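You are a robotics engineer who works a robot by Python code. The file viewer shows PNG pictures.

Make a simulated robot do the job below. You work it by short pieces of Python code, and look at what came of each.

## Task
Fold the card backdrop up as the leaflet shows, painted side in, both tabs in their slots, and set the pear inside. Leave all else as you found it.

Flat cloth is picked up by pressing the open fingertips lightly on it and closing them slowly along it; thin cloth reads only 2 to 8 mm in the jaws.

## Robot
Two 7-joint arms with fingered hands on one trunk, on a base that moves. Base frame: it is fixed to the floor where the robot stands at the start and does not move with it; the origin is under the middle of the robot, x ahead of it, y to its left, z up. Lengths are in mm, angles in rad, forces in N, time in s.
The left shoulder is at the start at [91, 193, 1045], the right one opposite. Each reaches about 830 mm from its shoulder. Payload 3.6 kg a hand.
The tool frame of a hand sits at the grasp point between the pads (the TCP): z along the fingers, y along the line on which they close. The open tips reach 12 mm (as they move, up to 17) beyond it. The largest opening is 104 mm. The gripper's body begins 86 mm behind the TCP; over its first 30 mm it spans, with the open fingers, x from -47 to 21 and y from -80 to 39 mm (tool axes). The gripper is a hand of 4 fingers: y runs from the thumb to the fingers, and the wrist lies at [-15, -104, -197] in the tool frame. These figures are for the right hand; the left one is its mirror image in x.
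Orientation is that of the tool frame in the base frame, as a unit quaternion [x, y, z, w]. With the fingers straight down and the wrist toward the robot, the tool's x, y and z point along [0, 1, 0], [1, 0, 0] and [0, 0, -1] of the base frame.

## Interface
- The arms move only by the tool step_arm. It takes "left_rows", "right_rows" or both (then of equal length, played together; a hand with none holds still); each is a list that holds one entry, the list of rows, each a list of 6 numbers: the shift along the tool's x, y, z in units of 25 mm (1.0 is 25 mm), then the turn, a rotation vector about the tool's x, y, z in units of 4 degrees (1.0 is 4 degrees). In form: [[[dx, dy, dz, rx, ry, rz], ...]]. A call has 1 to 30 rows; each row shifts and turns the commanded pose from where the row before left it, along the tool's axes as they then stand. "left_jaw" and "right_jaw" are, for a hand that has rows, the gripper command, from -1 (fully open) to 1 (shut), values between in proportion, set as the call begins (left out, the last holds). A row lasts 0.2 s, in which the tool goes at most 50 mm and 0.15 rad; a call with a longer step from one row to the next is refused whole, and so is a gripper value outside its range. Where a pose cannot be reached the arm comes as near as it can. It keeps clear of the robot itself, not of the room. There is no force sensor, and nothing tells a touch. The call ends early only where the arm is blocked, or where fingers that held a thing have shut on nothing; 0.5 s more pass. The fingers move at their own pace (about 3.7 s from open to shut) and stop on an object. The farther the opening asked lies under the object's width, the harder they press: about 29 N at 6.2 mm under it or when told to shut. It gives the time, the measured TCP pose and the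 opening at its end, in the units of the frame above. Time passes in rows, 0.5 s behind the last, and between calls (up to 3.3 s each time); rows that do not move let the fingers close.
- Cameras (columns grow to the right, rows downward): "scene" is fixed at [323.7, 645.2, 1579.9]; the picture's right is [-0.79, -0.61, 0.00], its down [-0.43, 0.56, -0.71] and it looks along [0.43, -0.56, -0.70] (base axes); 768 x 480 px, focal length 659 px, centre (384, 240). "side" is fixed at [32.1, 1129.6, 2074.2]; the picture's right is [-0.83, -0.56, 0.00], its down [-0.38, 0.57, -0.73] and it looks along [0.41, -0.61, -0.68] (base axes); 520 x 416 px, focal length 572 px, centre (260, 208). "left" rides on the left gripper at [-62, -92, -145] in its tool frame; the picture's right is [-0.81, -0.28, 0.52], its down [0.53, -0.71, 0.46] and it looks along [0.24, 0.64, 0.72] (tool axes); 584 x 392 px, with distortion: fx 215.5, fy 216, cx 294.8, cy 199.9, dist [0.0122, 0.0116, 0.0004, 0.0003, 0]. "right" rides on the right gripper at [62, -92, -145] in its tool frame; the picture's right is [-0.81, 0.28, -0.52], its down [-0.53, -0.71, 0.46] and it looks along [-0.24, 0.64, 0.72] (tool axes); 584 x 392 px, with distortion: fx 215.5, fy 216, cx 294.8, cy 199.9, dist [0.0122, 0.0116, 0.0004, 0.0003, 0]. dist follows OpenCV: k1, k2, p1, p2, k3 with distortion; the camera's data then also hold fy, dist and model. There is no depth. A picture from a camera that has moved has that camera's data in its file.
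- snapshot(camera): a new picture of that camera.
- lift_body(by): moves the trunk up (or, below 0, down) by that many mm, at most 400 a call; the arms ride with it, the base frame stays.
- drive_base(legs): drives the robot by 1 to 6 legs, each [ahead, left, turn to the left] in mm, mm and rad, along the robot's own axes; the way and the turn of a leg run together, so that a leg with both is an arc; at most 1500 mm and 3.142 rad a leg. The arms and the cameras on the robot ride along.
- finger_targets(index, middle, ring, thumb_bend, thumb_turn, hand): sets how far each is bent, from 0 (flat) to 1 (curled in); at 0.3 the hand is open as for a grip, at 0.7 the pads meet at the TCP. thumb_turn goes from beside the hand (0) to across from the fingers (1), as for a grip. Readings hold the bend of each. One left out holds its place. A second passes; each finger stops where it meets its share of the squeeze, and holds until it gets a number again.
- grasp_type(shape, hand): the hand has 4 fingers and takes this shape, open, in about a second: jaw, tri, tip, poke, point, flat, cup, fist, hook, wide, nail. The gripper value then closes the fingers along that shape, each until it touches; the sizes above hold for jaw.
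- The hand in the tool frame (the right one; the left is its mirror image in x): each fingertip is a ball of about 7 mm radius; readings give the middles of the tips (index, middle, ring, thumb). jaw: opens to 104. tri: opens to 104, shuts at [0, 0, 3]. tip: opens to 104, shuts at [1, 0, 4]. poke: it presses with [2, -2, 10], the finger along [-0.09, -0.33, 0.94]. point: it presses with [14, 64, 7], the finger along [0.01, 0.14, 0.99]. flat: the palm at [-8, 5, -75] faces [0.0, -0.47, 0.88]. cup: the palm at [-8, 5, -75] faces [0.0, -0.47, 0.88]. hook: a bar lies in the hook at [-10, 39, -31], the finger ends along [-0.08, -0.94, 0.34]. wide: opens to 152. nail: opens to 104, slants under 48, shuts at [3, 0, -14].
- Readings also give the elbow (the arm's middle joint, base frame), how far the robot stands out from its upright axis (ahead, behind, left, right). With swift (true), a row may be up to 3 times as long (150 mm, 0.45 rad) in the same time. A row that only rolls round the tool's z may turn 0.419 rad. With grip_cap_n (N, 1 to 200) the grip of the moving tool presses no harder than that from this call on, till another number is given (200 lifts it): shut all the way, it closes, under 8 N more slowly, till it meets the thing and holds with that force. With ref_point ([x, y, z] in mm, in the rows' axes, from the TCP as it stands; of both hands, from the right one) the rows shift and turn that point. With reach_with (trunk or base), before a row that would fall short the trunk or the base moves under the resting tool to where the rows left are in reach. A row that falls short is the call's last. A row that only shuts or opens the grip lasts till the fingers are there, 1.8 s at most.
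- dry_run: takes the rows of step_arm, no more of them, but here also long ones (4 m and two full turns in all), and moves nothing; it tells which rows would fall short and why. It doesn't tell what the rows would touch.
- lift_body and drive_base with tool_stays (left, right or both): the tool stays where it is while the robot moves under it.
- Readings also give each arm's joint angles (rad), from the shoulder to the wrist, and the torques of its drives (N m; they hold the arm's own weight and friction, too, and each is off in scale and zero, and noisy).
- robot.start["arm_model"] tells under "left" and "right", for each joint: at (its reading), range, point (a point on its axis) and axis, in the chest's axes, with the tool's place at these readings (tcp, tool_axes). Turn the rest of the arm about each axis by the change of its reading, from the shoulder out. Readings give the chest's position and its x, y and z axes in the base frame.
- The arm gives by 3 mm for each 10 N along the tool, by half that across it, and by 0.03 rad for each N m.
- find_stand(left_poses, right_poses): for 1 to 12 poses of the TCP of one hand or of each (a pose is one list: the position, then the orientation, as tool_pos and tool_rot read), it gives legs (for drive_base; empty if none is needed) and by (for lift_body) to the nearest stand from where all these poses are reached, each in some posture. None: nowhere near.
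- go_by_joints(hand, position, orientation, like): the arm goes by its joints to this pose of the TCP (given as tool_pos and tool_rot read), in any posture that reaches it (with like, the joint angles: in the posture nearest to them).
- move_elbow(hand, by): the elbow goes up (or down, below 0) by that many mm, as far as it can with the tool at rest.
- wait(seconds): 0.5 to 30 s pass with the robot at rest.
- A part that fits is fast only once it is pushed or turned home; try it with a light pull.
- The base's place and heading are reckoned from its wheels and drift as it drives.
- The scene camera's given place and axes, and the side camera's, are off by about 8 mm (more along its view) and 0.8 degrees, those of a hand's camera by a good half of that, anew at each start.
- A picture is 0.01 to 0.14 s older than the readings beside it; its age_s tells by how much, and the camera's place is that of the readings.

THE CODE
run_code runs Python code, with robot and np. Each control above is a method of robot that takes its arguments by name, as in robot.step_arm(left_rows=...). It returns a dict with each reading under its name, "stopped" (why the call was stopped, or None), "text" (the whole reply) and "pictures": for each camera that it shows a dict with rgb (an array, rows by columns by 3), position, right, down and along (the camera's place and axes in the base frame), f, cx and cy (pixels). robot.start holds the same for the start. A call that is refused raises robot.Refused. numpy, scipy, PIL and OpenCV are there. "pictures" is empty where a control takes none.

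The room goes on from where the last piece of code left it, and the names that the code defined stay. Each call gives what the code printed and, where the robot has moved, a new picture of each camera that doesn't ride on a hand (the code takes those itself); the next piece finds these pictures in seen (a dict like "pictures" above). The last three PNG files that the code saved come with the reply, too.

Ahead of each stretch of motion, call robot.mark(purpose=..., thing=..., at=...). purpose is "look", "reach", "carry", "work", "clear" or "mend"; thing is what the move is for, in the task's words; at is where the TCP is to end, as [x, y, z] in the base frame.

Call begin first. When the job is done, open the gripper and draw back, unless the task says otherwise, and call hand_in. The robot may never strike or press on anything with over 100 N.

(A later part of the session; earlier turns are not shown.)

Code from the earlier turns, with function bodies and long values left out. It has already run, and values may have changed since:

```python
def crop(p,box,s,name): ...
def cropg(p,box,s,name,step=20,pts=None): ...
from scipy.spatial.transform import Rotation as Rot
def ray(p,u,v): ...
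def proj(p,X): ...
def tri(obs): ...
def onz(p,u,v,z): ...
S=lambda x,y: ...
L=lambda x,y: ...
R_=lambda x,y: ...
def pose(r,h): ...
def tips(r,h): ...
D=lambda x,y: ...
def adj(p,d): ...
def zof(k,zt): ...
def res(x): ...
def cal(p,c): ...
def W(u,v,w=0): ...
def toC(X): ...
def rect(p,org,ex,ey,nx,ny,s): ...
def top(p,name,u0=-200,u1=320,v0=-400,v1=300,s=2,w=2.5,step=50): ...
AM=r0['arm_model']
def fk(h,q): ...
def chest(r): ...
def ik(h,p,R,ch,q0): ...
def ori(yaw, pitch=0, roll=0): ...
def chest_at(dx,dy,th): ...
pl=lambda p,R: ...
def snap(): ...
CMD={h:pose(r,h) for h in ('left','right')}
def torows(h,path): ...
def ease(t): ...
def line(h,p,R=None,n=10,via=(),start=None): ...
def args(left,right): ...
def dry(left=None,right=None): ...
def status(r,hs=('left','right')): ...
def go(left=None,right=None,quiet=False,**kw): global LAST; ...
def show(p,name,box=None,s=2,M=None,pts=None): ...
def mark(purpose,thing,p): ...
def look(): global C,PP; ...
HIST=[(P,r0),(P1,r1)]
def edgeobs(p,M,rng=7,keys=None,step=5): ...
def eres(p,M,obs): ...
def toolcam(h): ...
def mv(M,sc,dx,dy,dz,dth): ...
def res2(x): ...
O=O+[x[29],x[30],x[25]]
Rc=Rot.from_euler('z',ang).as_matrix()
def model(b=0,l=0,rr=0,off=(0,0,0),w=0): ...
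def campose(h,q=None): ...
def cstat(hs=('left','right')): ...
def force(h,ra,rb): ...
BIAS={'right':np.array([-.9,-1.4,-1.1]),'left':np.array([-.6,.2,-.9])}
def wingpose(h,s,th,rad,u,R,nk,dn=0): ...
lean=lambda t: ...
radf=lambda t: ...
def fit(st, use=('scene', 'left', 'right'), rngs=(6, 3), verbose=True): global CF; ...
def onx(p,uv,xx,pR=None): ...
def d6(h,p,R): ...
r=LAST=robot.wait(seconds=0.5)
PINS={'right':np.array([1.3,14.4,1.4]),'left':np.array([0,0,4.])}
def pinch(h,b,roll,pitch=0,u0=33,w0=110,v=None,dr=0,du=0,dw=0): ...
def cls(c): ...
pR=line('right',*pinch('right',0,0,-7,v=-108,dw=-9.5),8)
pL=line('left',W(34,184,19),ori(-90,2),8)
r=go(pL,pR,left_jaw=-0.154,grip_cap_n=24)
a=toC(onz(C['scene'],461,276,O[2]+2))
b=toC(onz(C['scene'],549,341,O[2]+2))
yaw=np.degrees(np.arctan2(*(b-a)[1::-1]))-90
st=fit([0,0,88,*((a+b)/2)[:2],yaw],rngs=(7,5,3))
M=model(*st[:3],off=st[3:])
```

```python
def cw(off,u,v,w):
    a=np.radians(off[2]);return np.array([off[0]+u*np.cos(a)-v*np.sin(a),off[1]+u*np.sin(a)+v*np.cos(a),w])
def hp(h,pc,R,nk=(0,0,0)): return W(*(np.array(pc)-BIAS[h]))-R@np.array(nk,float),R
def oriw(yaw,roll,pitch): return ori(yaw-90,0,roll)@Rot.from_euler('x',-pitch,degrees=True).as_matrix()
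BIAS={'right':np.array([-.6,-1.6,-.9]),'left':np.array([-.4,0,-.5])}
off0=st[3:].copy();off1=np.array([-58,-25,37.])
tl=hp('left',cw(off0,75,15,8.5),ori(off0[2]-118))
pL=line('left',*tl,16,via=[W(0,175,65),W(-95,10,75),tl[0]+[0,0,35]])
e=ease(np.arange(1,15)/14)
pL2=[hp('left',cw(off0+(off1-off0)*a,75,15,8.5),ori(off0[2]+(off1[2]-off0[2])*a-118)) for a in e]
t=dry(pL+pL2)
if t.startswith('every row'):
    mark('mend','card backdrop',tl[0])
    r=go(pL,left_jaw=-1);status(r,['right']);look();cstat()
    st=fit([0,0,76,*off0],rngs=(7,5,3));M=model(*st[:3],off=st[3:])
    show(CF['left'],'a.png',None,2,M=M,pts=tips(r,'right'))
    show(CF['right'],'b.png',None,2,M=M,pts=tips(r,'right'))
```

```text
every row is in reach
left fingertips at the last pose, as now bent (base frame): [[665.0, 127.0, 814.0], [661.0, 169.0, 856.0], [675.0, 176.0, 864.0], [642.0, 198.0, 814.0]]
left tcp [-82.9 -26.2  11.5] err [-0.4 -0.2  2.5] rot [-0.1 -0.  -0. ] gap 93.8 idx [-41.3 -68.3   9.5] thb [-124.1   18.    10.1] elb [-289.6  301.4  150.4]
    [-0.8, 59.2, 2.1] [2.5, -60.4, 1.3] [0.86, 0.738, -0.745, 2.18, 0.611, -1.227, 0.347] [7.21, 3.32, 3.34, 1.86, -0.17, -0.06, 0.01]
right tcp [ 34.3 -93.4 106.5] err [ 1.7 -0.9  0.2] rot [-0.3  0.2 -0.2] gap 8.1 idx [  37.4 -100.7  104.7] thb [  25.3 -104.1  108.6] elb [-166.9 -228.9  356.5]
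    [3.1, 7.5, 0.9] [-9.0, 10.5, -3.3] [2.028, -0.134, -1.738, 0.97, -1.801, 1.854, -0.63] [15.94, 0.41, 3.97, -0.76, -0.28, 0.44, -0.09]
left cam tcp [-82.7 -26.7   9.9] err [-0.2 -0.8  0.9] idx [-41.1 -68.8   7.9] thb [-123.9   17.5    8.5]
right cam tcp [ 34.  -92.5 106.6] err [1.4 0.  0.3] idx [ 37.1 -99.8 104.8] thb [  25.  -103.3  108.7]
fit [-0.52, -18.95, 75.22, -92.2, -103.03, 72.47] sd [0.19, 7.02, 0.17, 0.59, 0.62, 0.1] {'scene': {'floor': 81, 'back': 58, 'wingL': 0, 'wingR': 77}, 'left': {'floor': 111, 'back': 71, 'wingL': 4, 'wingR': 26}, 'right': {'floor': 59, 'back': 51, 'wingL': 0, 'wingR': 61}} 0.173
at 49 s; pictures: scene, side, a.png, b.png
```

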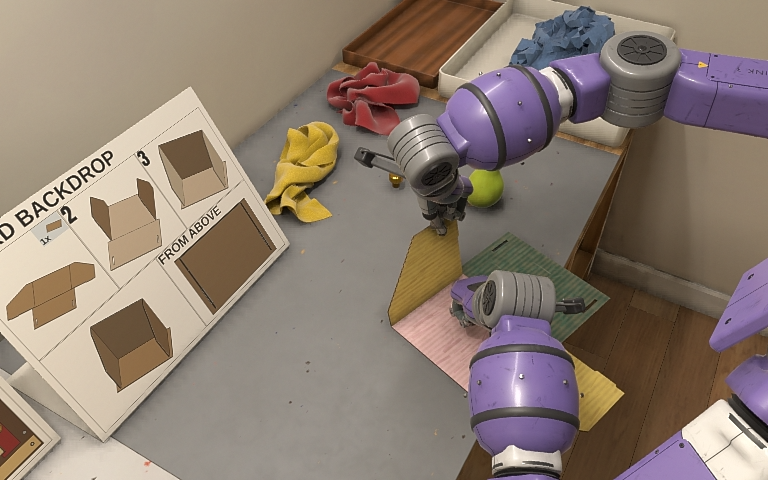

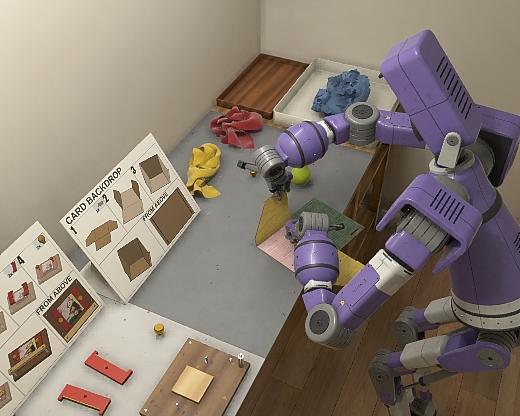

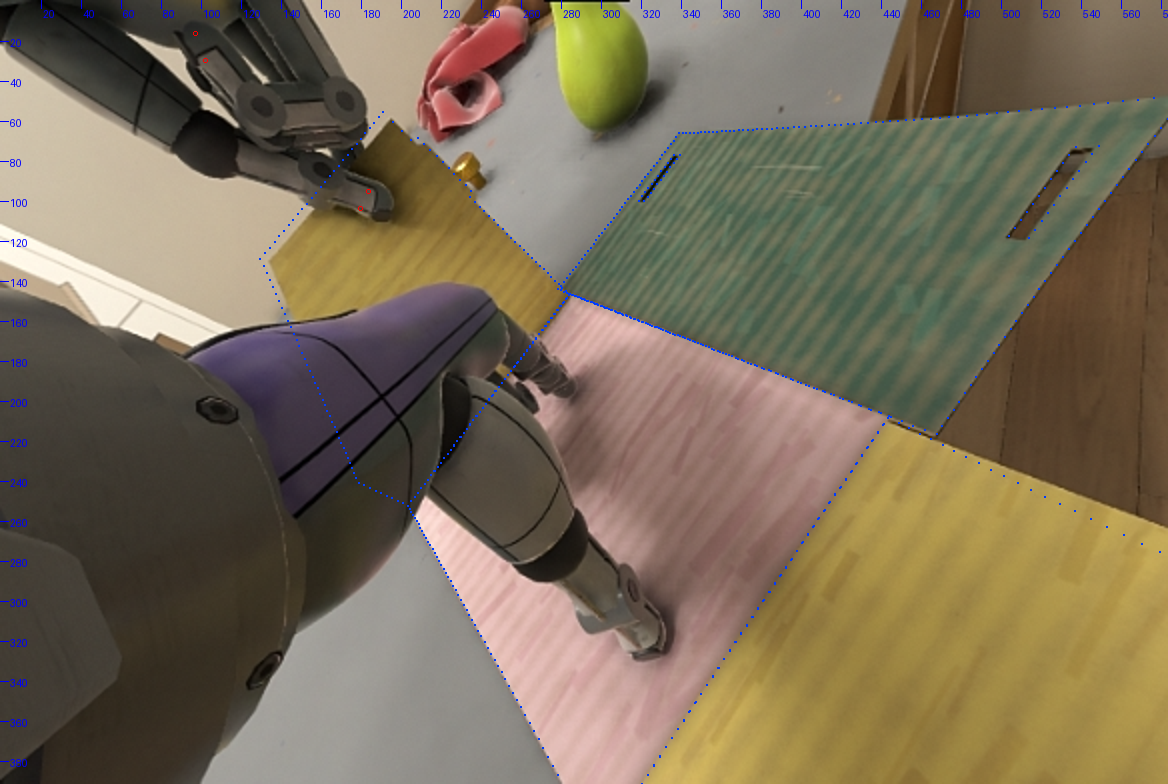

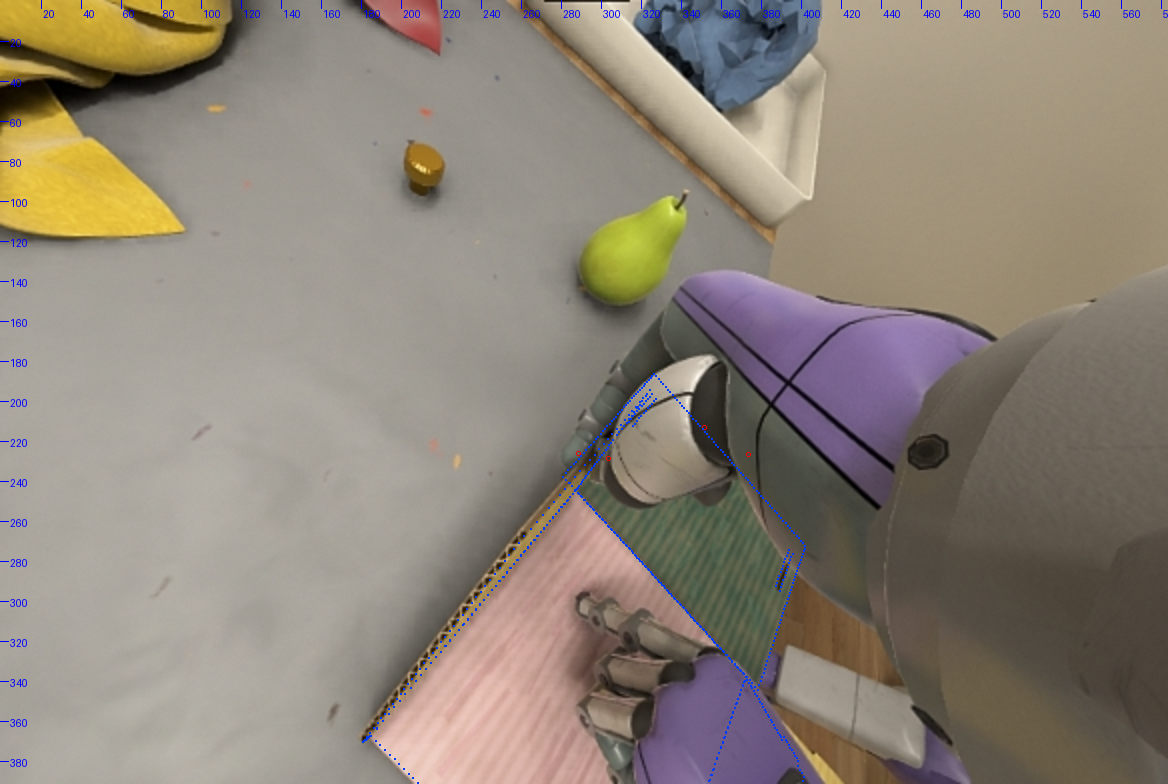

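```python
offs=st[3:].copy()
e=np.concatenate([[0,0],ease(np.arange(1,17)/16)])
pL=[hp('left',cw(off0+(off1-offs)*a,75,15,7),ori(off0[2]+(off1[2]-offs[2])*a-118)) for a in e]
def inv_cw(off,p):
    a=np.radians(off[2]);d=np.array(p[:2])-off[:2];return np.array([d[0]*np.cos(a)+d[1]*np.sin(a),-d[0]*np.sin(a)+d[1]*np.cos(a),p[2]])
t0=inv_cw(offs,toC(CMD['right'][0])+BIAS['right']);t1=np.array([17,-83,110.5]);print(t0)
pR=[hp('right',cw(offs+(off1-offs)*a,*(t0+(t1-t0)*np.array([a*a,a,min(1,.3+a)]))),ori(-90+37*a,-7+4*a)) for a in e]
t=dry(pL,pR)
if t.startswith('every row'):
    mark('mend','card backdrop',pL[-1][0])
    r=go(pL,pR,right_jaw=0.615,grip_cap_n=11);look();cstat()
    st=fit([0,0,90,*off1],rngs=(7,5,3));M=model(*st[:3],off=st[3:])
    show(CF['left'],'a.png',None,2,M=M,pts=tips(r,'right'))
    show(CF['right'],'b.png',None,2,M=M,pts=tips(r,'right'))
```

```text
[  45.9 -115.7  105.3]
every row is in reach
left fingertips at the last pose, as now bent (base frame): [[672.0, 107.0, 805.0], [662.0, 170.0, 854.0], [676.0, 178.0, 862.0], [636.0, 221.0, 806.0]]
right fingertips at the last pose, as now bent (base frame): [[690.0, 49.0, 908.0], [677.0, 43.0, 971.0], [665.0, 34.0, 975.0], [684.0, 38.0, 913.0]]
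left tcp [-6.5 31.5 11.1] err [-1.1 -2.4  3.6] rot [-0.5  0.2  0.3] gap 87.1 idx [  2.3 -19.6   7.2] thb [-17.6  86.3  10.7] elb [-239.4  313.2  197.5]
    [-0.4, 51.8, 4.3] [-1.1, -55.9, 0.0] [1.143, 0.808, -0.773, 1.667, 1.422, -1.154, -0.738] [7.93, 5.88, 3.81, -0.84, -1.38, -0.04, -0.31]
right tcp [  6.1 -81.2 110.2] err [-0.1 -1.8 -1.2] rot [ 0.   0.3 -0. ] gap 19.8 idx [ 16.5 -93.8 104.8] thb [ -4.5 -67.1 107.9] elb [-166.9 -278.   368.3]
    [0.8, 16.6, 4.4] [0.1, -17.5, 3.3] [2.08, 0.021, -1.778, 1.461, -1.991, 1.733, -0.916] [16.11, 0.06, 6.43, -0.11, -0.54, 0.21, -0.08]
left cam tcp [-7.4 31.  11. ] err [-2.  -2.9  3.5] idx [  1.3 -20.1   7.1] thb [-18.4  85.9  10.5]
right cam tcp [  7.2 -80.8 109.9] err [ 1.1 -1.3 -1.5] idx [ 17.7 -93.4 104.5] thb [ -3.3 -66.6 107.6]
fit [-6.6, -0.0, 94.28, -51.16, -27.59, 36.1] sd [0.34, 20.0, 0.32, 0.79, 0.95, 0.38] {'scene': {'floor': 5, 'back': 9, 'wingL': 0, 'wingR': 22}, 'left': {'floor': 8, 'back': 13, 'wingL': 0, 'wingR': 28}, 'right': {'floor': 9, 'back': 9, 'wingL': 0, 'wingR': 15}} 0.403
at 55 s; pictures: scene, side, a.png, b.png
```

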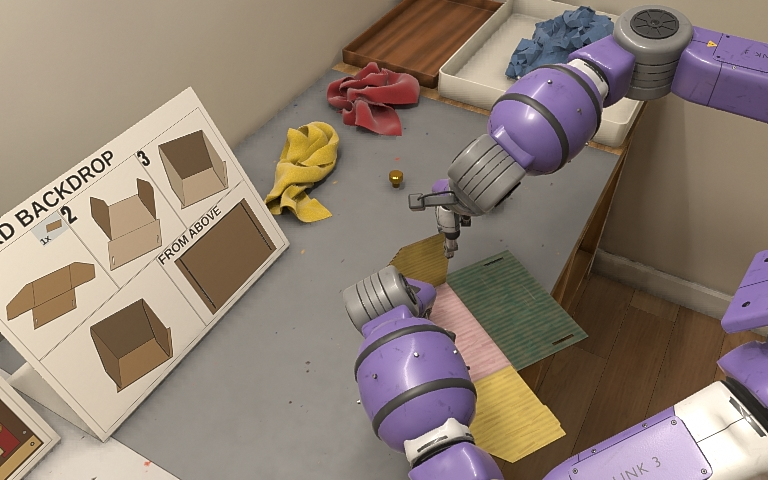

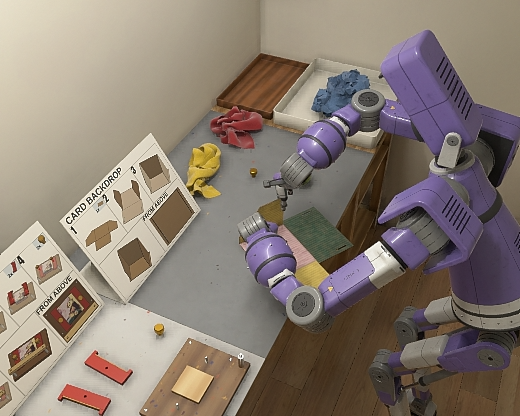

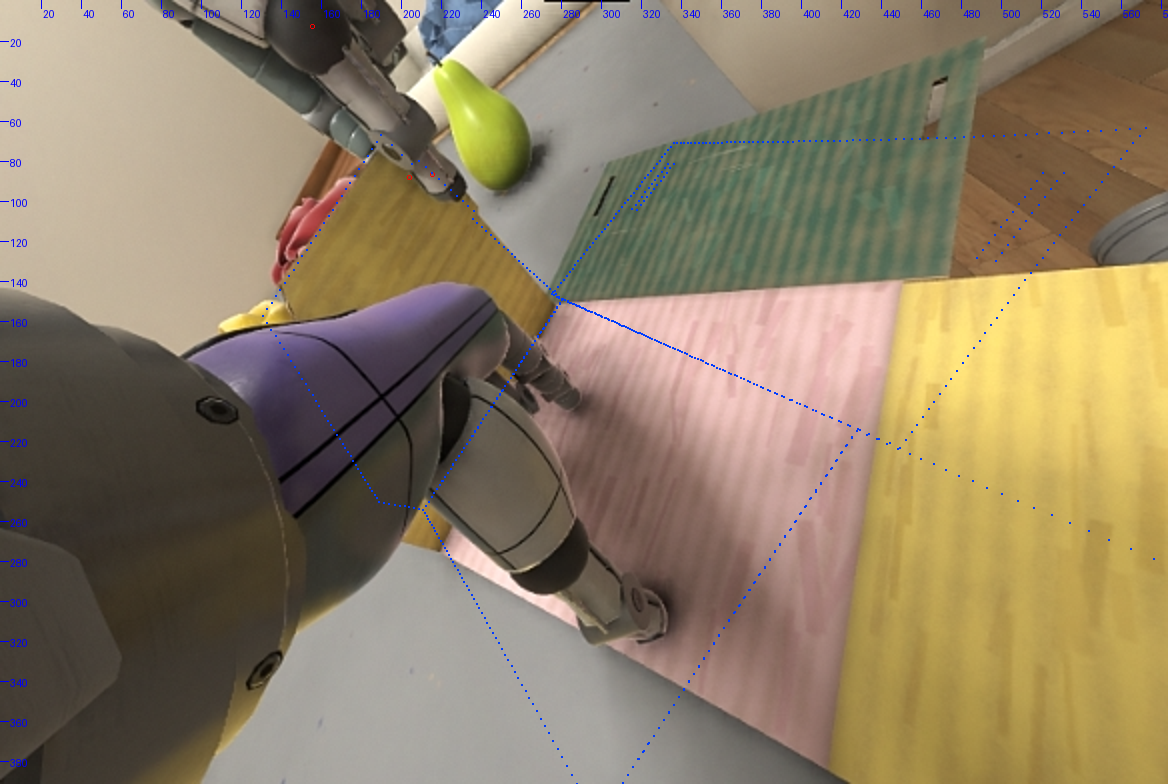

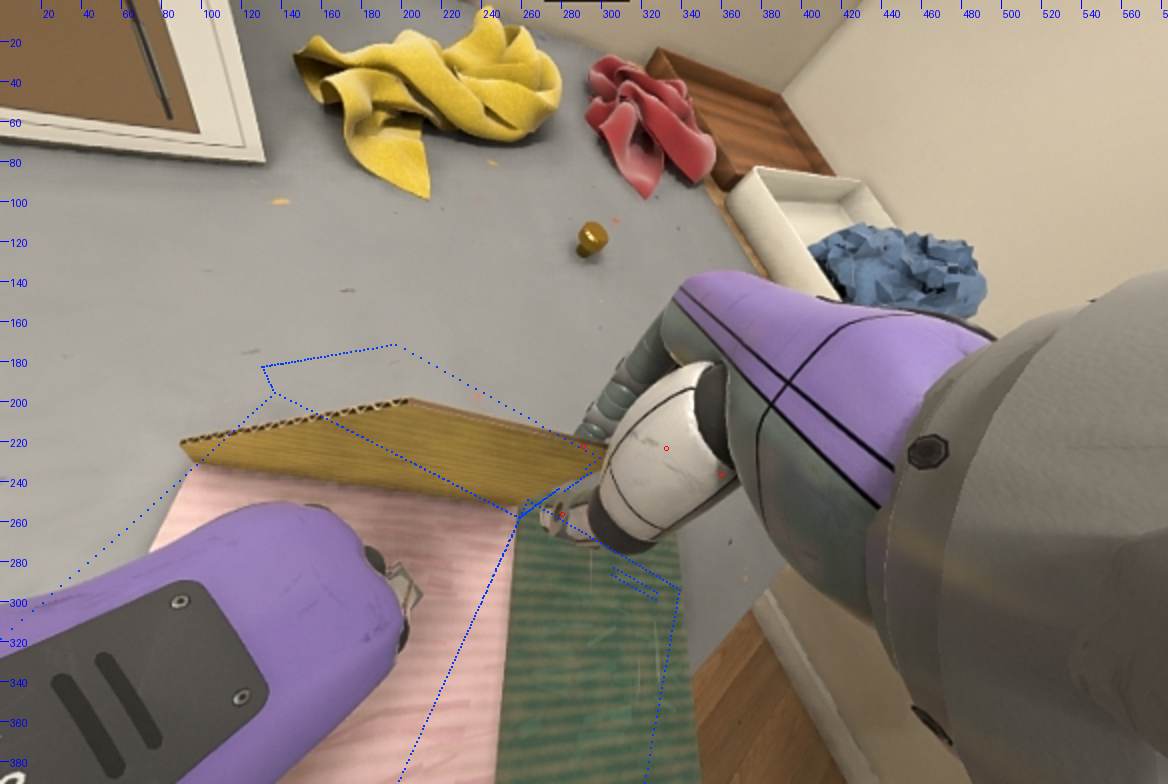

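```python
a=toC(onz(C['left'],562/2,302/2,O[2]+2));b=toC(onz(C['left'],903/2,281/2,O[2]+2));print(a,b)
yaw=np.degrees(np.arctan2(*(b-a)[1::-1]))-90
st=fit([0,0,90,*((a+b)/2)[:2],yaw],rngs=(7,5,3));M=model(*st[:3],off=st[3:])
for k,v in M.items(): print(k,[toC(q).round(0).tolist() for q in v])
for h in('left','right'): print(h,[inv_cw(st[3:],toC(q)) for q in tips(r,h)[[0,3]]])
print('F left',force('left',HIST[15][1],r),len(HIST))
show(CF['left'],'a.png',(100,0,340,180),5,M=M,pts=tips(r,'right'))
show(CF['right'],'b.png',(200,130,400,350),5,M=M,pts=tips(r,'right'))
```

```text
[  0.9 -97.6   2. ] [-142.9   -4.7    2. ]
fit [-0.38, -0.82, 93.1, -65.92, -53.46, 57.41] sd [0.23, 0.65, 0.16, 0.61, 0.58, 0.11] {'scene': {'floor': 108, 'back': 47, 'wingL': 23, 'wingR': 29}, 'left': {'floor': 106, 'back': 83, 'wingL': 14, 'wingR': 32}, 'right': {'floor': 31, 'back': 51, 'wingL': 0, 'wingR': 74}} 0.143
floor [[-152.0, 2.0, 2.0], [-222.0, -108.0, 2.0], [-50.0, -218.0, 2.0], [20.0, -108.0, 2.0]]
back [[-141.0, -5.0, 2.0], [-56.0, 127.0, 1.0], [94.0, 31.0, 1.0], [9.0, -101.0, 2.0]]
wingL [[-141.0, -5.0, 2.0], [-204.0, 35.0, 1.0], [-207.0, 34.0, 1.0], [-233.0, 51.0, 0.0], [-233.0, 54.0, 0.0], [-245.0, 62.0, 0.0], [-199.0, 134.0, -0.0], [-82.0, 144.0, 1.0], [-56.0, 127.0, 1.0]]
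slotL [[-179.0, -69.0, 2.0], [-200.0, -101.0, 2.0], [-204.0, -98.0, 2.0], [-183.0, -66.0, 2.0]]
wingR [[10.0, -101.0, 2.0], [6.0, -98.0, 77.0], [5.0, -101.0, 79.0], [3.0, -100.0, 110.0], [5.0, -97.0, 111.0], [4.0, -97.0, 126.0], [51.0, -24.0, 125.0], [93.0, 32.0, 31.0], [94.0, 31.0, 1.0]]
slotR [[-32.0, -163.0, 2.0], [-53.0, -195.0, 2.0], [-49.0, -197.0, 2.0], [-28.0, -166.0, 2.0]]
left [array([ 65.3, -39.3,   7.2]), array([143.8,  34.6,  10.7])]
right [array([ 10.4, -91.2, 104.8]), array([ 21.6, -59.1, 107.9])]
F left [-8.9  5.1 16.2] 19
at 55 s; pictures: a.png, b.png
```

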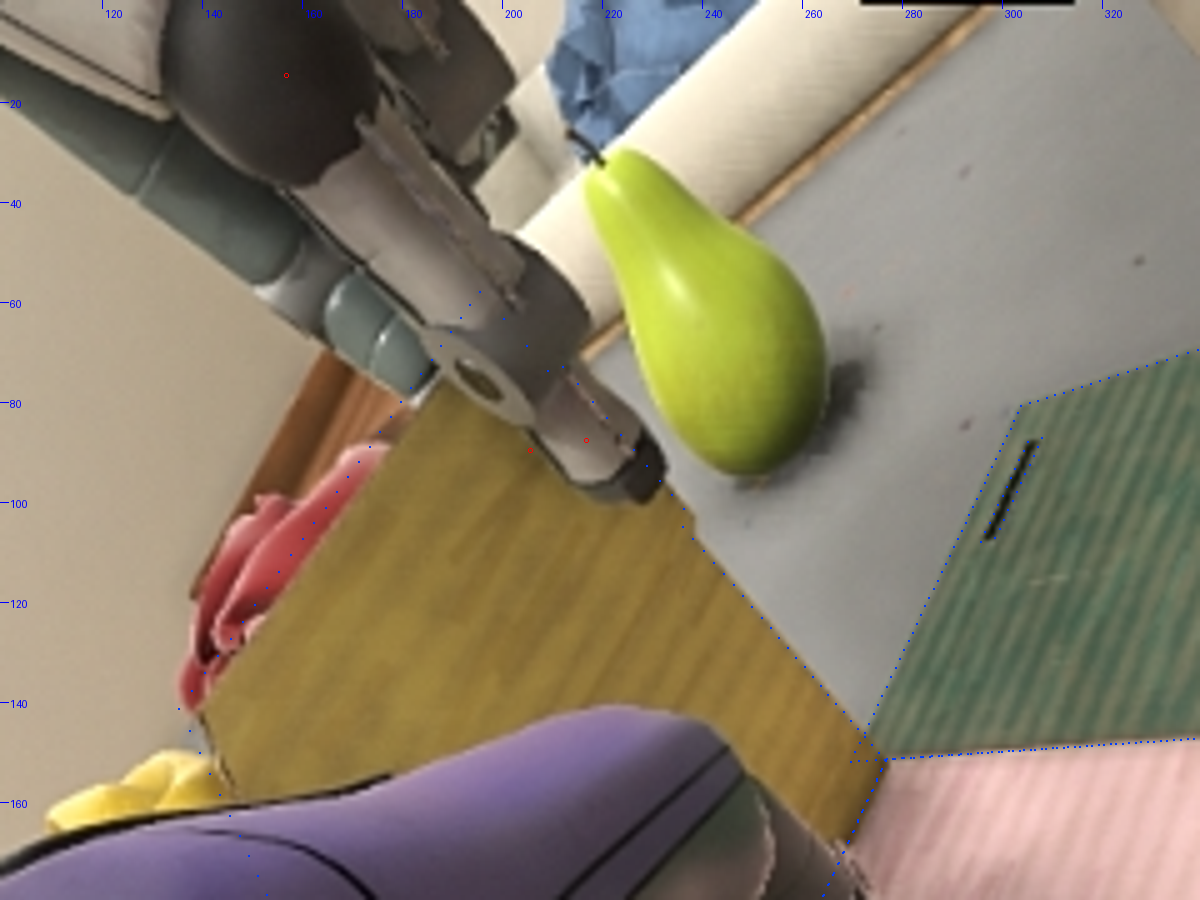

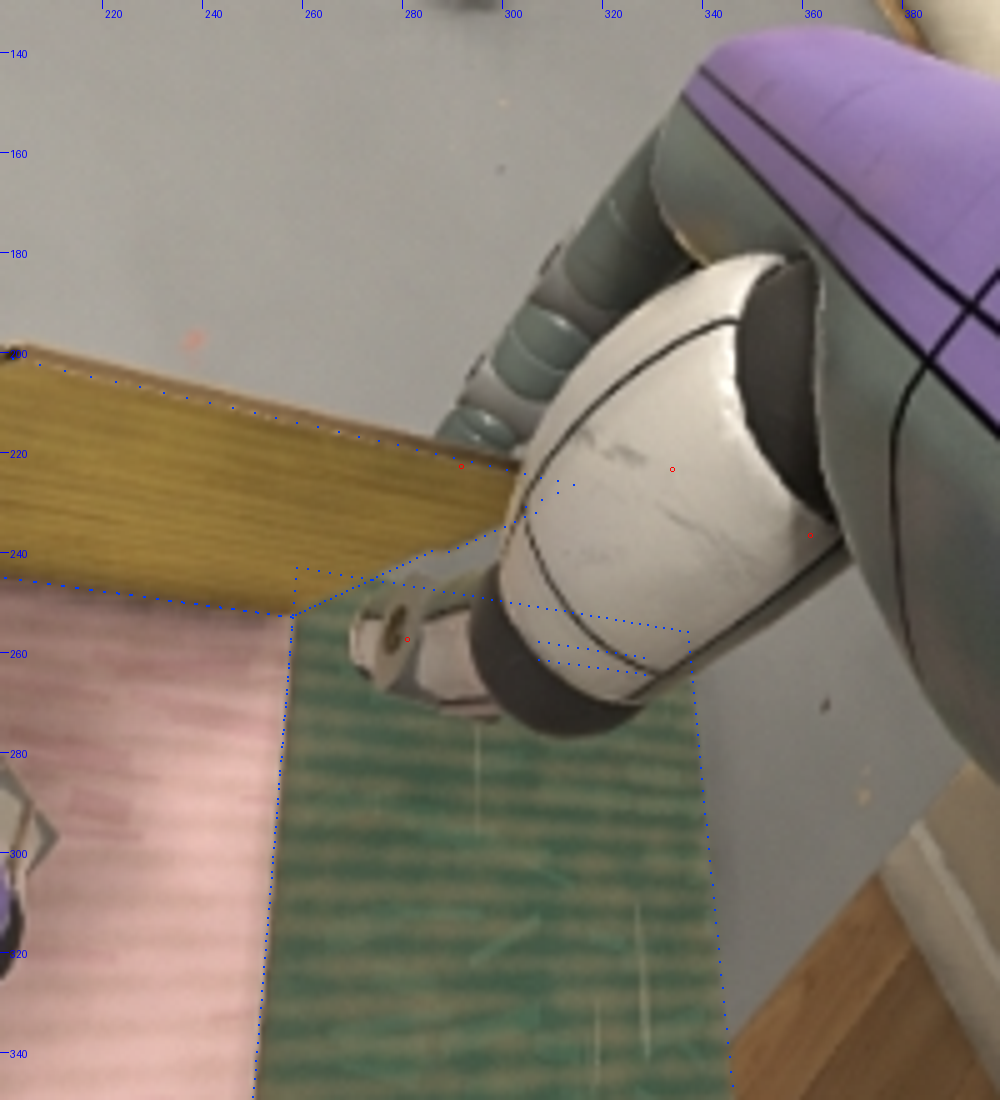

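```python
def chest_up(k):
    c,Rch=chest(LAST);return c+k*np.array([-25,0,121]),Rch@Rot.from_euler('y',-7.55*k,degrees=True).as_matrix()
def pin(h,off,b,roll,pitch,u0=17,w0=107,v=None,dr=0,du=0,dw=0):
    s=1 if h=='left' else -1;a=np.radians(b);k=1+dr/np.hypot(u0,w0)
    return hp(h,cw(off,du+k*(u0*np.cos(a)-w0*np.sin(a)),s*90 if v is None else v,dw+1.5+k*(u0*np.sin(a)+w0*np.cos(a))),oriw(off[2],roll,pitch),PINS[h])
def wp(h,off,th,rad,u,pitch,nk,dn=0,roll=0):
    s=1 if h=='left' else -1;a=np.radians(th)
    return hp(h,cw(off,u,s*(89.2+rad*np.cos(a)+dn*np.sin(a)),1+rad*np.sin(a)-dn*np.cos(a)),oriw(off[2],roll,pitch),nk)
PINS={'right':np.array([.5,3,3.]),'left':np.array([0,-3,3.])}
offc=st[3:].copy();TB=np.array([-.2,-37.4,-5.8])
for k in (0.7,1):
  ch=chest_up(k);print('k',k,toC(ch[0]+ch[1]@AM['left']['point'][1]))
  offF=np.array([15,-25,12.])
  T=[('left',wp('left',offc,th,116,20,pi,TB,9)) for th,pi in((0,28),(30,22),(60,12),(90,3))]+[('left',pin('left',offF,b,ro,3)) for b,ro in((0,0),(30,26),(60,50),(90,70))]
  T+=[('right',pin('right',offc,0,0,-3))]+[('right',pin('right',offF,b,ro,-3)) for b,ro in((0,0),(30,25),(60,35),(90,40))]+[('right',(W(36,-316,35),ori(-55,0,40))),('right',(W(*cw(offF,-65,8,35)),ori(-55+12,0,40)))]
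  Q={h:np.array(LAST[h+'_joint angles']) for h in AM}
  for h,(p,R) in T:
    q,e,m,pts=ik(h,p,R,ch,Q[h]);Q[h]=q;print(h,toC(p),q.round(2).tolist(),round(e,1),round(m,2),'elbow',toC(pts[3]),'wr',toC(pts[5]))
```

```text
k 0.7 [-442.4  126.5  456. ]
left [-197.4   54.8    4.9] [0.14, 1.08, -0.93, 2.13, 1.99, 0.61, -1.33] 0.0 0.38 elbow [-431.1  392.2  290.2] wr [-345.   167.   129.9]
left [-187.2   48.3   60.3] [0.32, 1.21, -1.0, 2.37, 2.49, 0.72, -1.68] 0.1 0.14 elbow [-397.4  406.4  322.3] wr [-322.9  152.9  203.9]
left [-153.4   26.7   99.6] [2.01, 0.97, -2.57, 2.46, 2.86, 1.02, -1.26] 2.8 0.0 elbow [-218.8  345.6  440.6] wr [-267.5  118.1  268.4]
left [-105.7   -3.8  113.7] [2.07, 0.87, -2.57, 2.3, 2.86, 0.85, -1.13] 63.2 0.0 elbow [-198.   322.7  452.8] wr [-219.8  111.6  256. ]
left [ 13.9  63.8 112.2] [2.06, 0.88, -2.23, 1.52, 2.5, -0.55, -1.25] 0.0 0.33 elbow [-195.1  319.1  459.2] wr [  4.8 179.1 303.6]
left [-42.   51.9 106. ] [2.21, 0.96, -2.57, 2.06, 2.86, 0.3, -1.96] 12.7 0.0 elbow [-217.   343.2  478.2] wr [-135.   155.4  273.7]
left [-87.4  42.3  72.2] [1.62, 1.04, -2.23, 2.23, 2.53, 0.87, -2.31] 0.0 0.29 elbow [-246.1  358.4  379.2] wr [-245.2  126.   206.7]
left [-110.3   37.4   20.1] [1.27, 0.84, -2.22, 1.96, 2.08, 1.25, -2.29] 0.0 0.35 elbow [-251.4  317.7  297.3] wr [-305.   113.2   99.6]
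right [ 17.  -84.9 112.6] [1.9, 0.05, -1.94, 1.41, -2.17, 1.38, -1.17] 0.0 0.46 elbow [-187.1 -288.7  423. ] wr [-70.2 -46.9 315.1]
right [  49.9 -105.2  112.6] [1.75, -0.22, -1.75, 0.72, -2.1, 1.68, -0.93] 0.1 0.18 elbow [-196.3 -200.4  386.2] wr [ 15.7 -16.6 315.1]
right [  -6.  -117.1  106.2] [1.8, 0.11, -1.93, 1.59, -2.32, 1.67, -0.16] 0.0 0.34 elbow [-194.  -304.2  392.4] wr [-122.3  -45.8  283.5]
right [ -50.8 -126.6   72.9] [1.79, 0.11, -2.15, 1.78, -2.47, 1.67, 0.22] 0.0 0.34 elbow [-196.1 -306.3  384.5] wr [-195.8  -61.4  230.3]
right [ -73.3 -131.4   21.5] [1.69, 0.05, -2.3, 1.73, -2.6, 1.65, 0.42] 0.0 0.26 elbow [-204.  -291.1  350.5] wr [-231.2  -68.9  167.1]
right [  36. -316.   35.] [1.98, 0.43, -2.57, 1.59, -2.86, 0.87, 0.12] 27.8 0.0 elbow [-226.4 -411.5  434.3] wr [-118.6 -292.8  193.4]
right [-50.2 -30.7  35. ] [1.81, -0.06, -2.41, 1.71, -2.82, 1.32, 0.18] 0.1 0.04 elbow [-191.6 -258.7  385.5] wr [-220.8  -60.5  176.7]
k 1 [-449.5  127.6  493.1]
left [-197.4   54.8    4.9] [-0.01, 0.93, -0.76, 1.97, 1.86, 0.45, -1.28] 0.0 0.54 elbow [-468.5  370.   295.4] wr [-345.   167.   129.9]
left [-187.2   48.3   60.3] [0.2, 1.11, -0.93, 2.23, 2.45, 0.63, -1.69] 0.0 0.28 elbow [-418.8  394.4  331.6] wr [-323.   152.9  203.9]
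left [-153.4   26.7   99.6] [1.64, 1.05, -2.26, 2.34, 2.86, 0.95, -1.42] 0.2 0.0 elbow [-250.7  360.3  425.9] wr [-266.1  116.6  270.5]
left [-105.7   -3.8  113.7] [1.98, 0.79, -2.57, 2.19, 2.86, 0.81, -1.07] 50.1 0.0 elbow [-190.9  304.2  479.7] wr [-211.3  107.1  268.6]
left [ 13.9  63.8 112.2] [1.89, 0.84, -2.16, 1.41, 2.53, -0.54, -1.33] 0.0 0.34 elbow [-195.   308.8  468.1] wr [  4.8 179.1 303.6]
left [-42.   51.9 106. ] [2.09, 0.88, -2.57, 1.98, 2.77, 0.32, -1.84] 0.3 0.0 elbow [-206.4  325.2  503.1] wr [-134.7  149.6  284.4]
left [-87.4  42.3  72.2] [1.51, 0.97, -2.23, 2.09, 2.45, 0.87, -2.21] 0.0 0.34 elbow [-244.4  344.2  396.9] wr [-245.2  126.   206.8]
left [-110.3   37.4   20.1] [1.18, 0.76, -2.22, 1.8, 2.06, 1.24, -2.2] 0.0 0.35 elbow [-257.   299.9  315.6] wr [-305.   113.2   99.6]
right [ 17.  -84.9 112.6] [1.79, 0.02, -1.99, 1.3, -2.2, 1.3, -1.17] 0.0 0.42 elbow [-196.1 -276.1  439. ] wr [-70.2 -46.9 315.1]
right [  49.9 -105.2  112.6] [1.6, -0.33, -1.67, 0.45, -2.24, 1.58, -1.04] 0.3 0.07 elbow [-218.9 -165.1  397.8] wr [ 15.4 -16.7 315.2]
right [  -6.  -117.1  106.2] [1.59, 0.11, -1.84, 1.48, -2.49, 1.67, -0.25] 0.0 0.34 elbow [-214.8 -301.7  382.4] wr [-122.3  -45.8  283.5]
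right [ -50.8 -126.6   72.9] [1.67, 0.08, -2.19, 1.66, -2.53, 1.6, 0.22] 0.0 0.34 elbow [-208.7 -297.2  397.7] wr [-195.8  -61.4  230.3]
right [ -73.3 -131.4   21.5] [1.57, 0.02, -2.33, 1.58, -2.65, 1.57, 0.41] 0.1 0.22 elbow [-219.5 -280.4  364.3] wr [-231.2  -68.9  167.1]
right [  36. -316.   35.] [1.83, 0.37, -2.57, 1.43, -2.86, 0.82, 0.15] 32.6 0.0 elbow [-227.9 -392.2  440.6] wr [-114.9 -289.4  194.7]
right [-50.2 -30.7  35. ] [1.68, -0.09, -2.46, 1.57, -2.86, 1.25, 0.2] 0.2 0.0 elbow [-206.  -248.3  396.4] wr [-220.8  -60.4  176.7]
at 55 s; pictures: none, as the robot has not moved
```

```python
ch=chest(LAST)
tg=hp('right',cw(offc,17,-86,110.5),oriw(offc[2],0,-2))
pR=line('right',*tg,6)
piv=cw(offc,17,-90,0)
def offat(psi): return np.array([*(piv[:2]-cw([0,0,psi],17,-90,0)[:2]),psi])
off2=offat(40)
test=[hp('left',cw(offc,-25,180,30),oriw(10,-10,5),TB),hp('left',cw(offc,-20,180,1),oriw(10,-10,5),TB),hp('left',cw(off2,-10.5,180,1),oriw(20,-5,10),TB)]+[wp('left',off2,th,116,18,pi,TB,9) for th,pi in((0,26),(15,24),(30,21),(45,17),(60,12),(75,7),(90,3))]
t=dry(test,pR)
q=np.array(LAST['left_joint angles'])
for p,R in test:
    q,e,m,pts=ik('left',p,R,ch,q);print(toC(p),q.round(2).tolist(),round(e,1),round(m,2),'elbow',toC(pts[3]),'wr',toC(pts[5]))
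mark('mend','card backdrop, right wing',tg[0])
r=go(None,pR,quiet=True)
r=go(None,[tg]*3,right_jaw=1,grip_cap_n=10);look();cstat(['right'])
st=fit([0,0,90,*offc]);M=model(*st[:3],off=st[3:])
print([inv_cw(st[3:],toC(q)) for q in tips(r,'right')[[0,3]]])
show(CF['left'],'a.png',(100,0,340,180),5,M=M,pts=tips(r,'right'))
show(CF['right'],'b.png',(200,130,400,350),5,M=M,pts=tips(r,'right'))
```

```text
every row is in reach
left fingertips at the last pose, as now bent (base frame): [[624.0, 113.0, 912.0], [586.0, 159.0, 960.0], [594.0, 173.0, 968.0], [543.0, 184.0, 909.0]]
right fingertips at the last pose, as now bent (base frame): [[709.0, 42.0, 905.0], [689.0, 42.0, 957.0], [679.0, 28.0, 966.0], [677.0, 56.0, 907.0]]
[-224.3  -14.8   28. ] [0.74, 1.05, -0.76, 2.38, 1.22, -0.96, -0.23] 0.1 0.13 elbow [-326.6  372.4  206.2] wr [-198.7  112.8  209.8]
[-221.6  -10.6   -1. ] [0.69, 1.03, -0.79, 2.31, 1.21, -0.91, -0.31] 0.0 0.21 elbow [-333.6  371.   200.1] wr [-196.   117.   180.8]
[-162.    66.1    2.3] [0.56, 1.32, -0.68, 2.21, 1.48, -0.53, -0.55] 0.0 0.31 elbow [-354.2  414.3  275.6] wr [-180.3  205.3  176.3]
[-146.1  111.6    3.7] [0.36, 1.55, -0.85, 2.21, 1.5, 0.29, -0.56] 0.0 0.3 elbow [-366.6  430.2  337.9] wr [-250.5  259.4  135.1]
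[-144.8  110.1   32.7] [0.37, 1.64, -0.81, 2.3, 1.75, 0.27, -0.72] 0.1 0.21 elbow [-361.6  430.9  368.6] wr [-246.2  254.3  170.3]
[-138.5  102.5   59.7] [0.16, 1.75, -0.52, 2.38, 2.14, 0.25, -0.98] 0.1 0.13 elbow [-345.4  425.5  400.3] wr [-235.   241.1  206.3]
[-127.5   89.5   82.5] [-0.07, 1.97, -0.23, 2.43, 2.36, 0.33, -0.99] 0.1 0.08 elbow [-300.8  399.6  451.5] wr [-217.2  219.9  240.5]
[-112.8   71.9   99.6] [-0.15, 2.22, -0.08, 2.44, 2.52, 0.38, -0.89] 0.1 0.07 elbow [-257.4  352.8  502.2] wr [-193.2  191.3  270.7]
[-95.4  51.1 110. ] [-0.18, 2.44, 0.03, 2.4, 2.62, 0.36, -0.75] 0.2 0.12 elbow [-227.4  297.4  539.5] wr [-165.8  158.8  292.9]
[-76.4  28.5 113.7] [-0.22, 2.57, 0.15, 2.32, 2.82, 0.28, -0.79] 0.5 0.0 elbow [-210.   261.2  550.9] wr [-138.4  126.5  304.9]
right tcp [ 16.2 -86.9 109.3] err [-0.1 -3.  -2.1] rot [-0.  -0.1 -0.2] gap 6.5 idx [ 26.  -91.8 106.4] thb [ 14.1 -83.5 106.5] elb [-170.7 -309.2  380. ]
    [1.2, 11.0, 2.5] [1.7, -3.5, 2.9] [2.114, 0.119, -1.824, 1.593, -2.098, 1.548, -1.168] [16.62, -0.27, 7.07, -0.32, -0.65, 0.03, -0.03]
right cam tcp [ 16.4 -86.  109. ] err [ 0.1 -2.2 -2.4] idx [ 26.2 -90.9 106.1] thb [ 14.3 -82.7 106.2]
fit [-0.06, -1.09, 88.89, -65.12, -53.14, 57.45] sd [0.21, 0.64, 0.18, 0.62, 0.58, 0.11] {'scene': {'floor': 104, 'back': 51, 'wingL': 23, 'wingR': 34}, 'left': {'floor': 101, 'back': 78, 'wingL': 11, 'wingR': 29}, 'right': {'floor': 36, 'back': 45, 'wingL': 0, 'wingR': 77}} 0.119
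[array([ 16.4, -97.6, 106.4]), array([ 17. , -83.1, 106.5])]
at 65 s; pictures: scene, side, a.png, b.png
```

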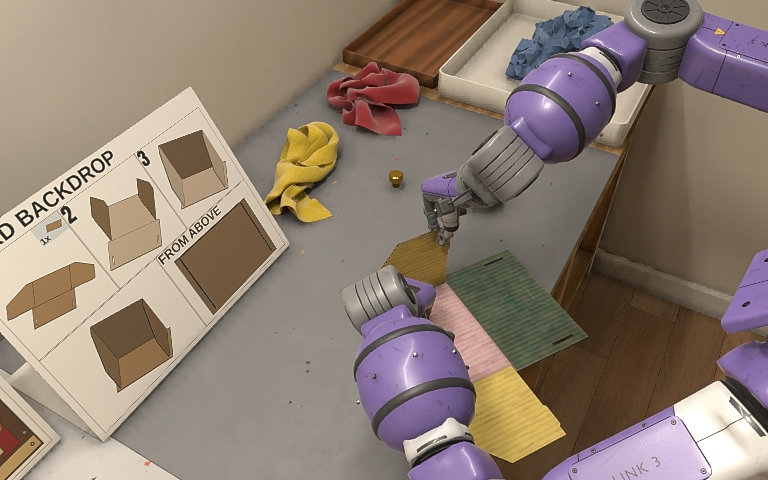

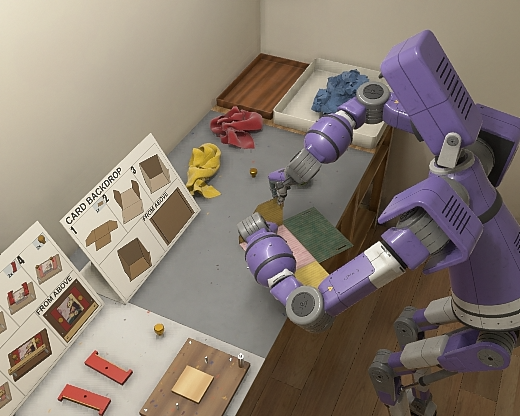

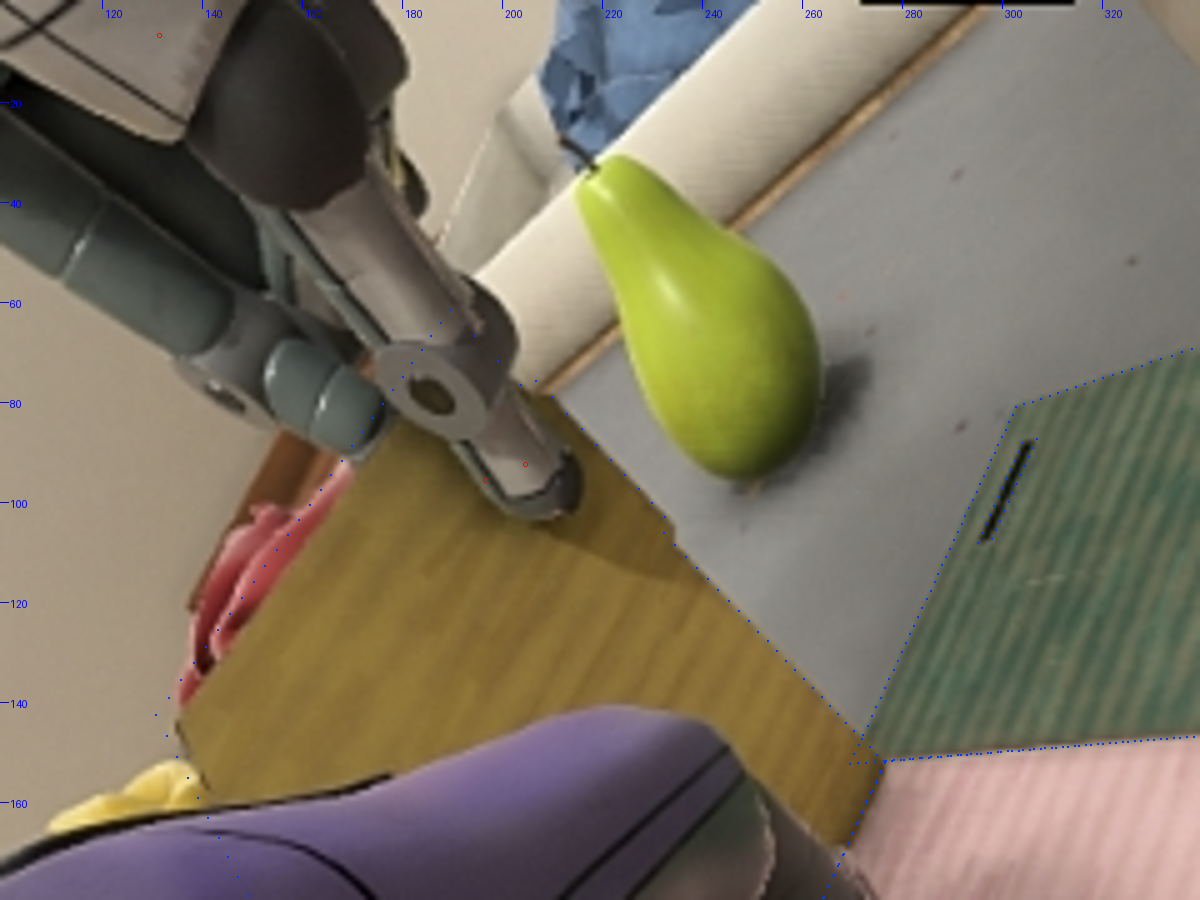

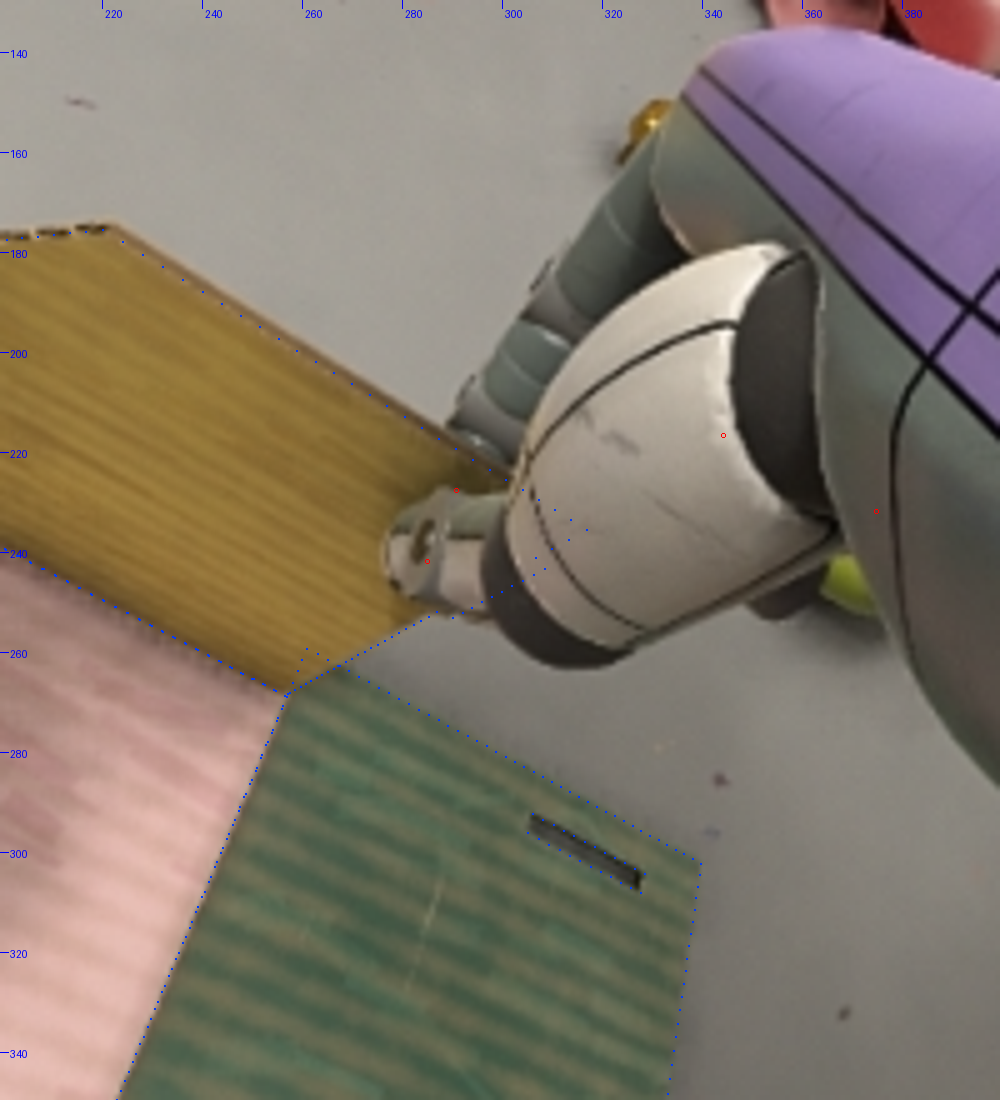

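```python
offc=st[3:].copy();piv=cw(offc,17,-90,0);off2=offat(40)
PINS['right']=np.array([1.4,3.8,2.7]);BIAS['right']=np.array([-.3,-1.9,-1.3])
a0=hp('left',cw(offc,-20,180,0),oriw(10,-8,5),TB)
pL=line('left',*a0,17,via=[W(-8,32,75),W(-150,10,60),a0[0]+Rc@[-12,-12,65]])
nA=len(pL)
pR=line('right',*pin('right',offc,0,0,-2,w0=105,dw=-2.5),3);pR+=[pR[-1]]*(nA-3)
for a in ease(np.arange(1,14)/13):
    ps=offc[2]+2-(offc[2]+2-40)*a
    pL.append(hp('left',cw(offat(ps),-10.5,180,0),oriw(10,-8+6*a,5+3*a),TB))
    pR.append(pin('right',offat(min(ps,offc[2])),0,0,-2,w0=105,dw=-2.5))
print([toC(p).round(0).tolist() for p,R in pL])
t=dry(pL,pR)
if t.startswith('every row'):
    mark('mend','card backdrop, left wing',pL[-1][0])
    r=go(pL,pR,left_jaw=-0.154);look();cstat()
    st=fit([0,0,90,*off2],rngs=(7,5,3));M=model(*st[:3],off=st[3:])
    for h in('left','right'): print(h,[inv_cw(st[3:],toC(q)) for q in tips(r,h)[[0,3]]])
    show(CF['left'],'a.png',None,2,M=M,pts=tips(r,'left'))
    show(CF['right'],'b.png',None,2,M=M,pts=tips(r,'right'))
```

```text
[[-6.0, 34.0, 10.0], [-7.0, 33.0, 17.0], [-11.0, 32.0, 27.0], [-21.0, 31.0, 37.0], [-37.0, 28.0, 46.0], [-59.0, 23.0, 52.0], [-86.0, 17.0, 56.0], [-116.0, 11.0, 58.0], [-145.0, 4.0, 56.0], [-171.0, -2.0, 52.0], [-192.0, -7.0, 46.0], [-208.0, -11.0, 37.0], [-217.0, -12.0, 27.0], [-221.0, -13.0, 17.0], [-222.0, -12.0, 7.0], [-221.0, -11.0, 1.0], [-221.0, -10.0, -2.0], [-219.0, -9.0, -2.0], [-217.0, -6.0, -2.0], [-214.0, 0.0, -2.0], [-210.0, 8.0, -2.0], [-205.0, 16.0, -1.0], [-200.0, 25.0, -1.0], [-194.0, 33.0, -1.0], [-188.0, 42.0, -1.0], [-182.0, 49.0, -0.0], [-176.0, 56.0, -0.0], [-172.0, 60.0, -0.0], [-169.0, 64.0, -0.0], [-168.0, 65.0, -0.0]]
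every row is in reach
left fingertips at the last pose, as now bent (base frame): [[505.0, 121.0, 803.0], [496.0, 184.0, 845.0], [510.0, 193.0, 852.0], [470.0, 223.0, 790.0]]
right fingertips at the last pose, as now bent (base frame): [[702.0, 43.0, 903.0], [688.0, 44.0, 964.0], [674.0, 31.0, 972.0], [692.0, 52.0, 904.0]]
left tcp [-169.2   65.    -0.7] err [-1.6  0.3 -0.7] rot [ 0.1 -0.1  0.2] gap 60.1 idx [-162.3   29.9    9.5] thb [-176.4  103.2   -0.2] elb [-344.4  410.6  268.3]
    [0.2, 36.9, -5.2] [-0.3, -38.4, -5.9] [0.663, 1.286, -0.749, 2.196, 1.531, -0.649, -0.723] [5.7, 8.53, 5.53, 2.36, 0.22, 0.51, -0.05]
right tcp [ 18.7 -86.3 109.5] err [ 1.9 -2.9  1.3] rot [-0.2 -0.2 -0.2] gap 5.6 idx [ 26.6 -93.9 106.6] thb [ 17.7 -82.5 106.7] elb [-166.6 -278.5  372.2]
    [1.2, 11.0, 2.5] [1.7, -3.5, 2.9] [2.086, 0.026, -1.799, 1.449, -2.026, 1.698, -0.969] [13.94, -0.65, 5.69, -0.28, 0.02, 0.11, -0.09]
left cam tcp [-167.3   64.5   -1.4] err [ 0.3 -0.2 -1.4] idx [-160.4   29.3    8.7] thb [-174.4  102.7   -0.8]
right cam tcp [ 18.3 -85.1 108.9] err [ 1.5 -1.7  0.7] idx [ 26.2 -92.7 106. ] thb [ 17.3 -81.2 106.1]
fit [0.01, -1.33, 88.73, -50.18, -27.1, 39.28] sd [0.18, 0.71, 0.17, 0.64, 0.63, 0.11] {'scene': {'floor': 90, 'back': 126, 'wingL': 53, 'wingR': 82}, 'left': {'floor': 54, 'back': 26, 'wingL': 24, 'wingR': 11}, 'right': {'floor': 28, 'back': 64, 'wingL': 0, 'wingR': 77}} 0.185
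left [array([-50.7, 115.1,   9.5]), array([-15.2, 180.7,  -0.2])]
right [array([  17.1, -100.3,  106.6]), array([ 17.5, -85.8, 106.7])]
at 74 s; pictures: scene, side, a.png, b.png
```

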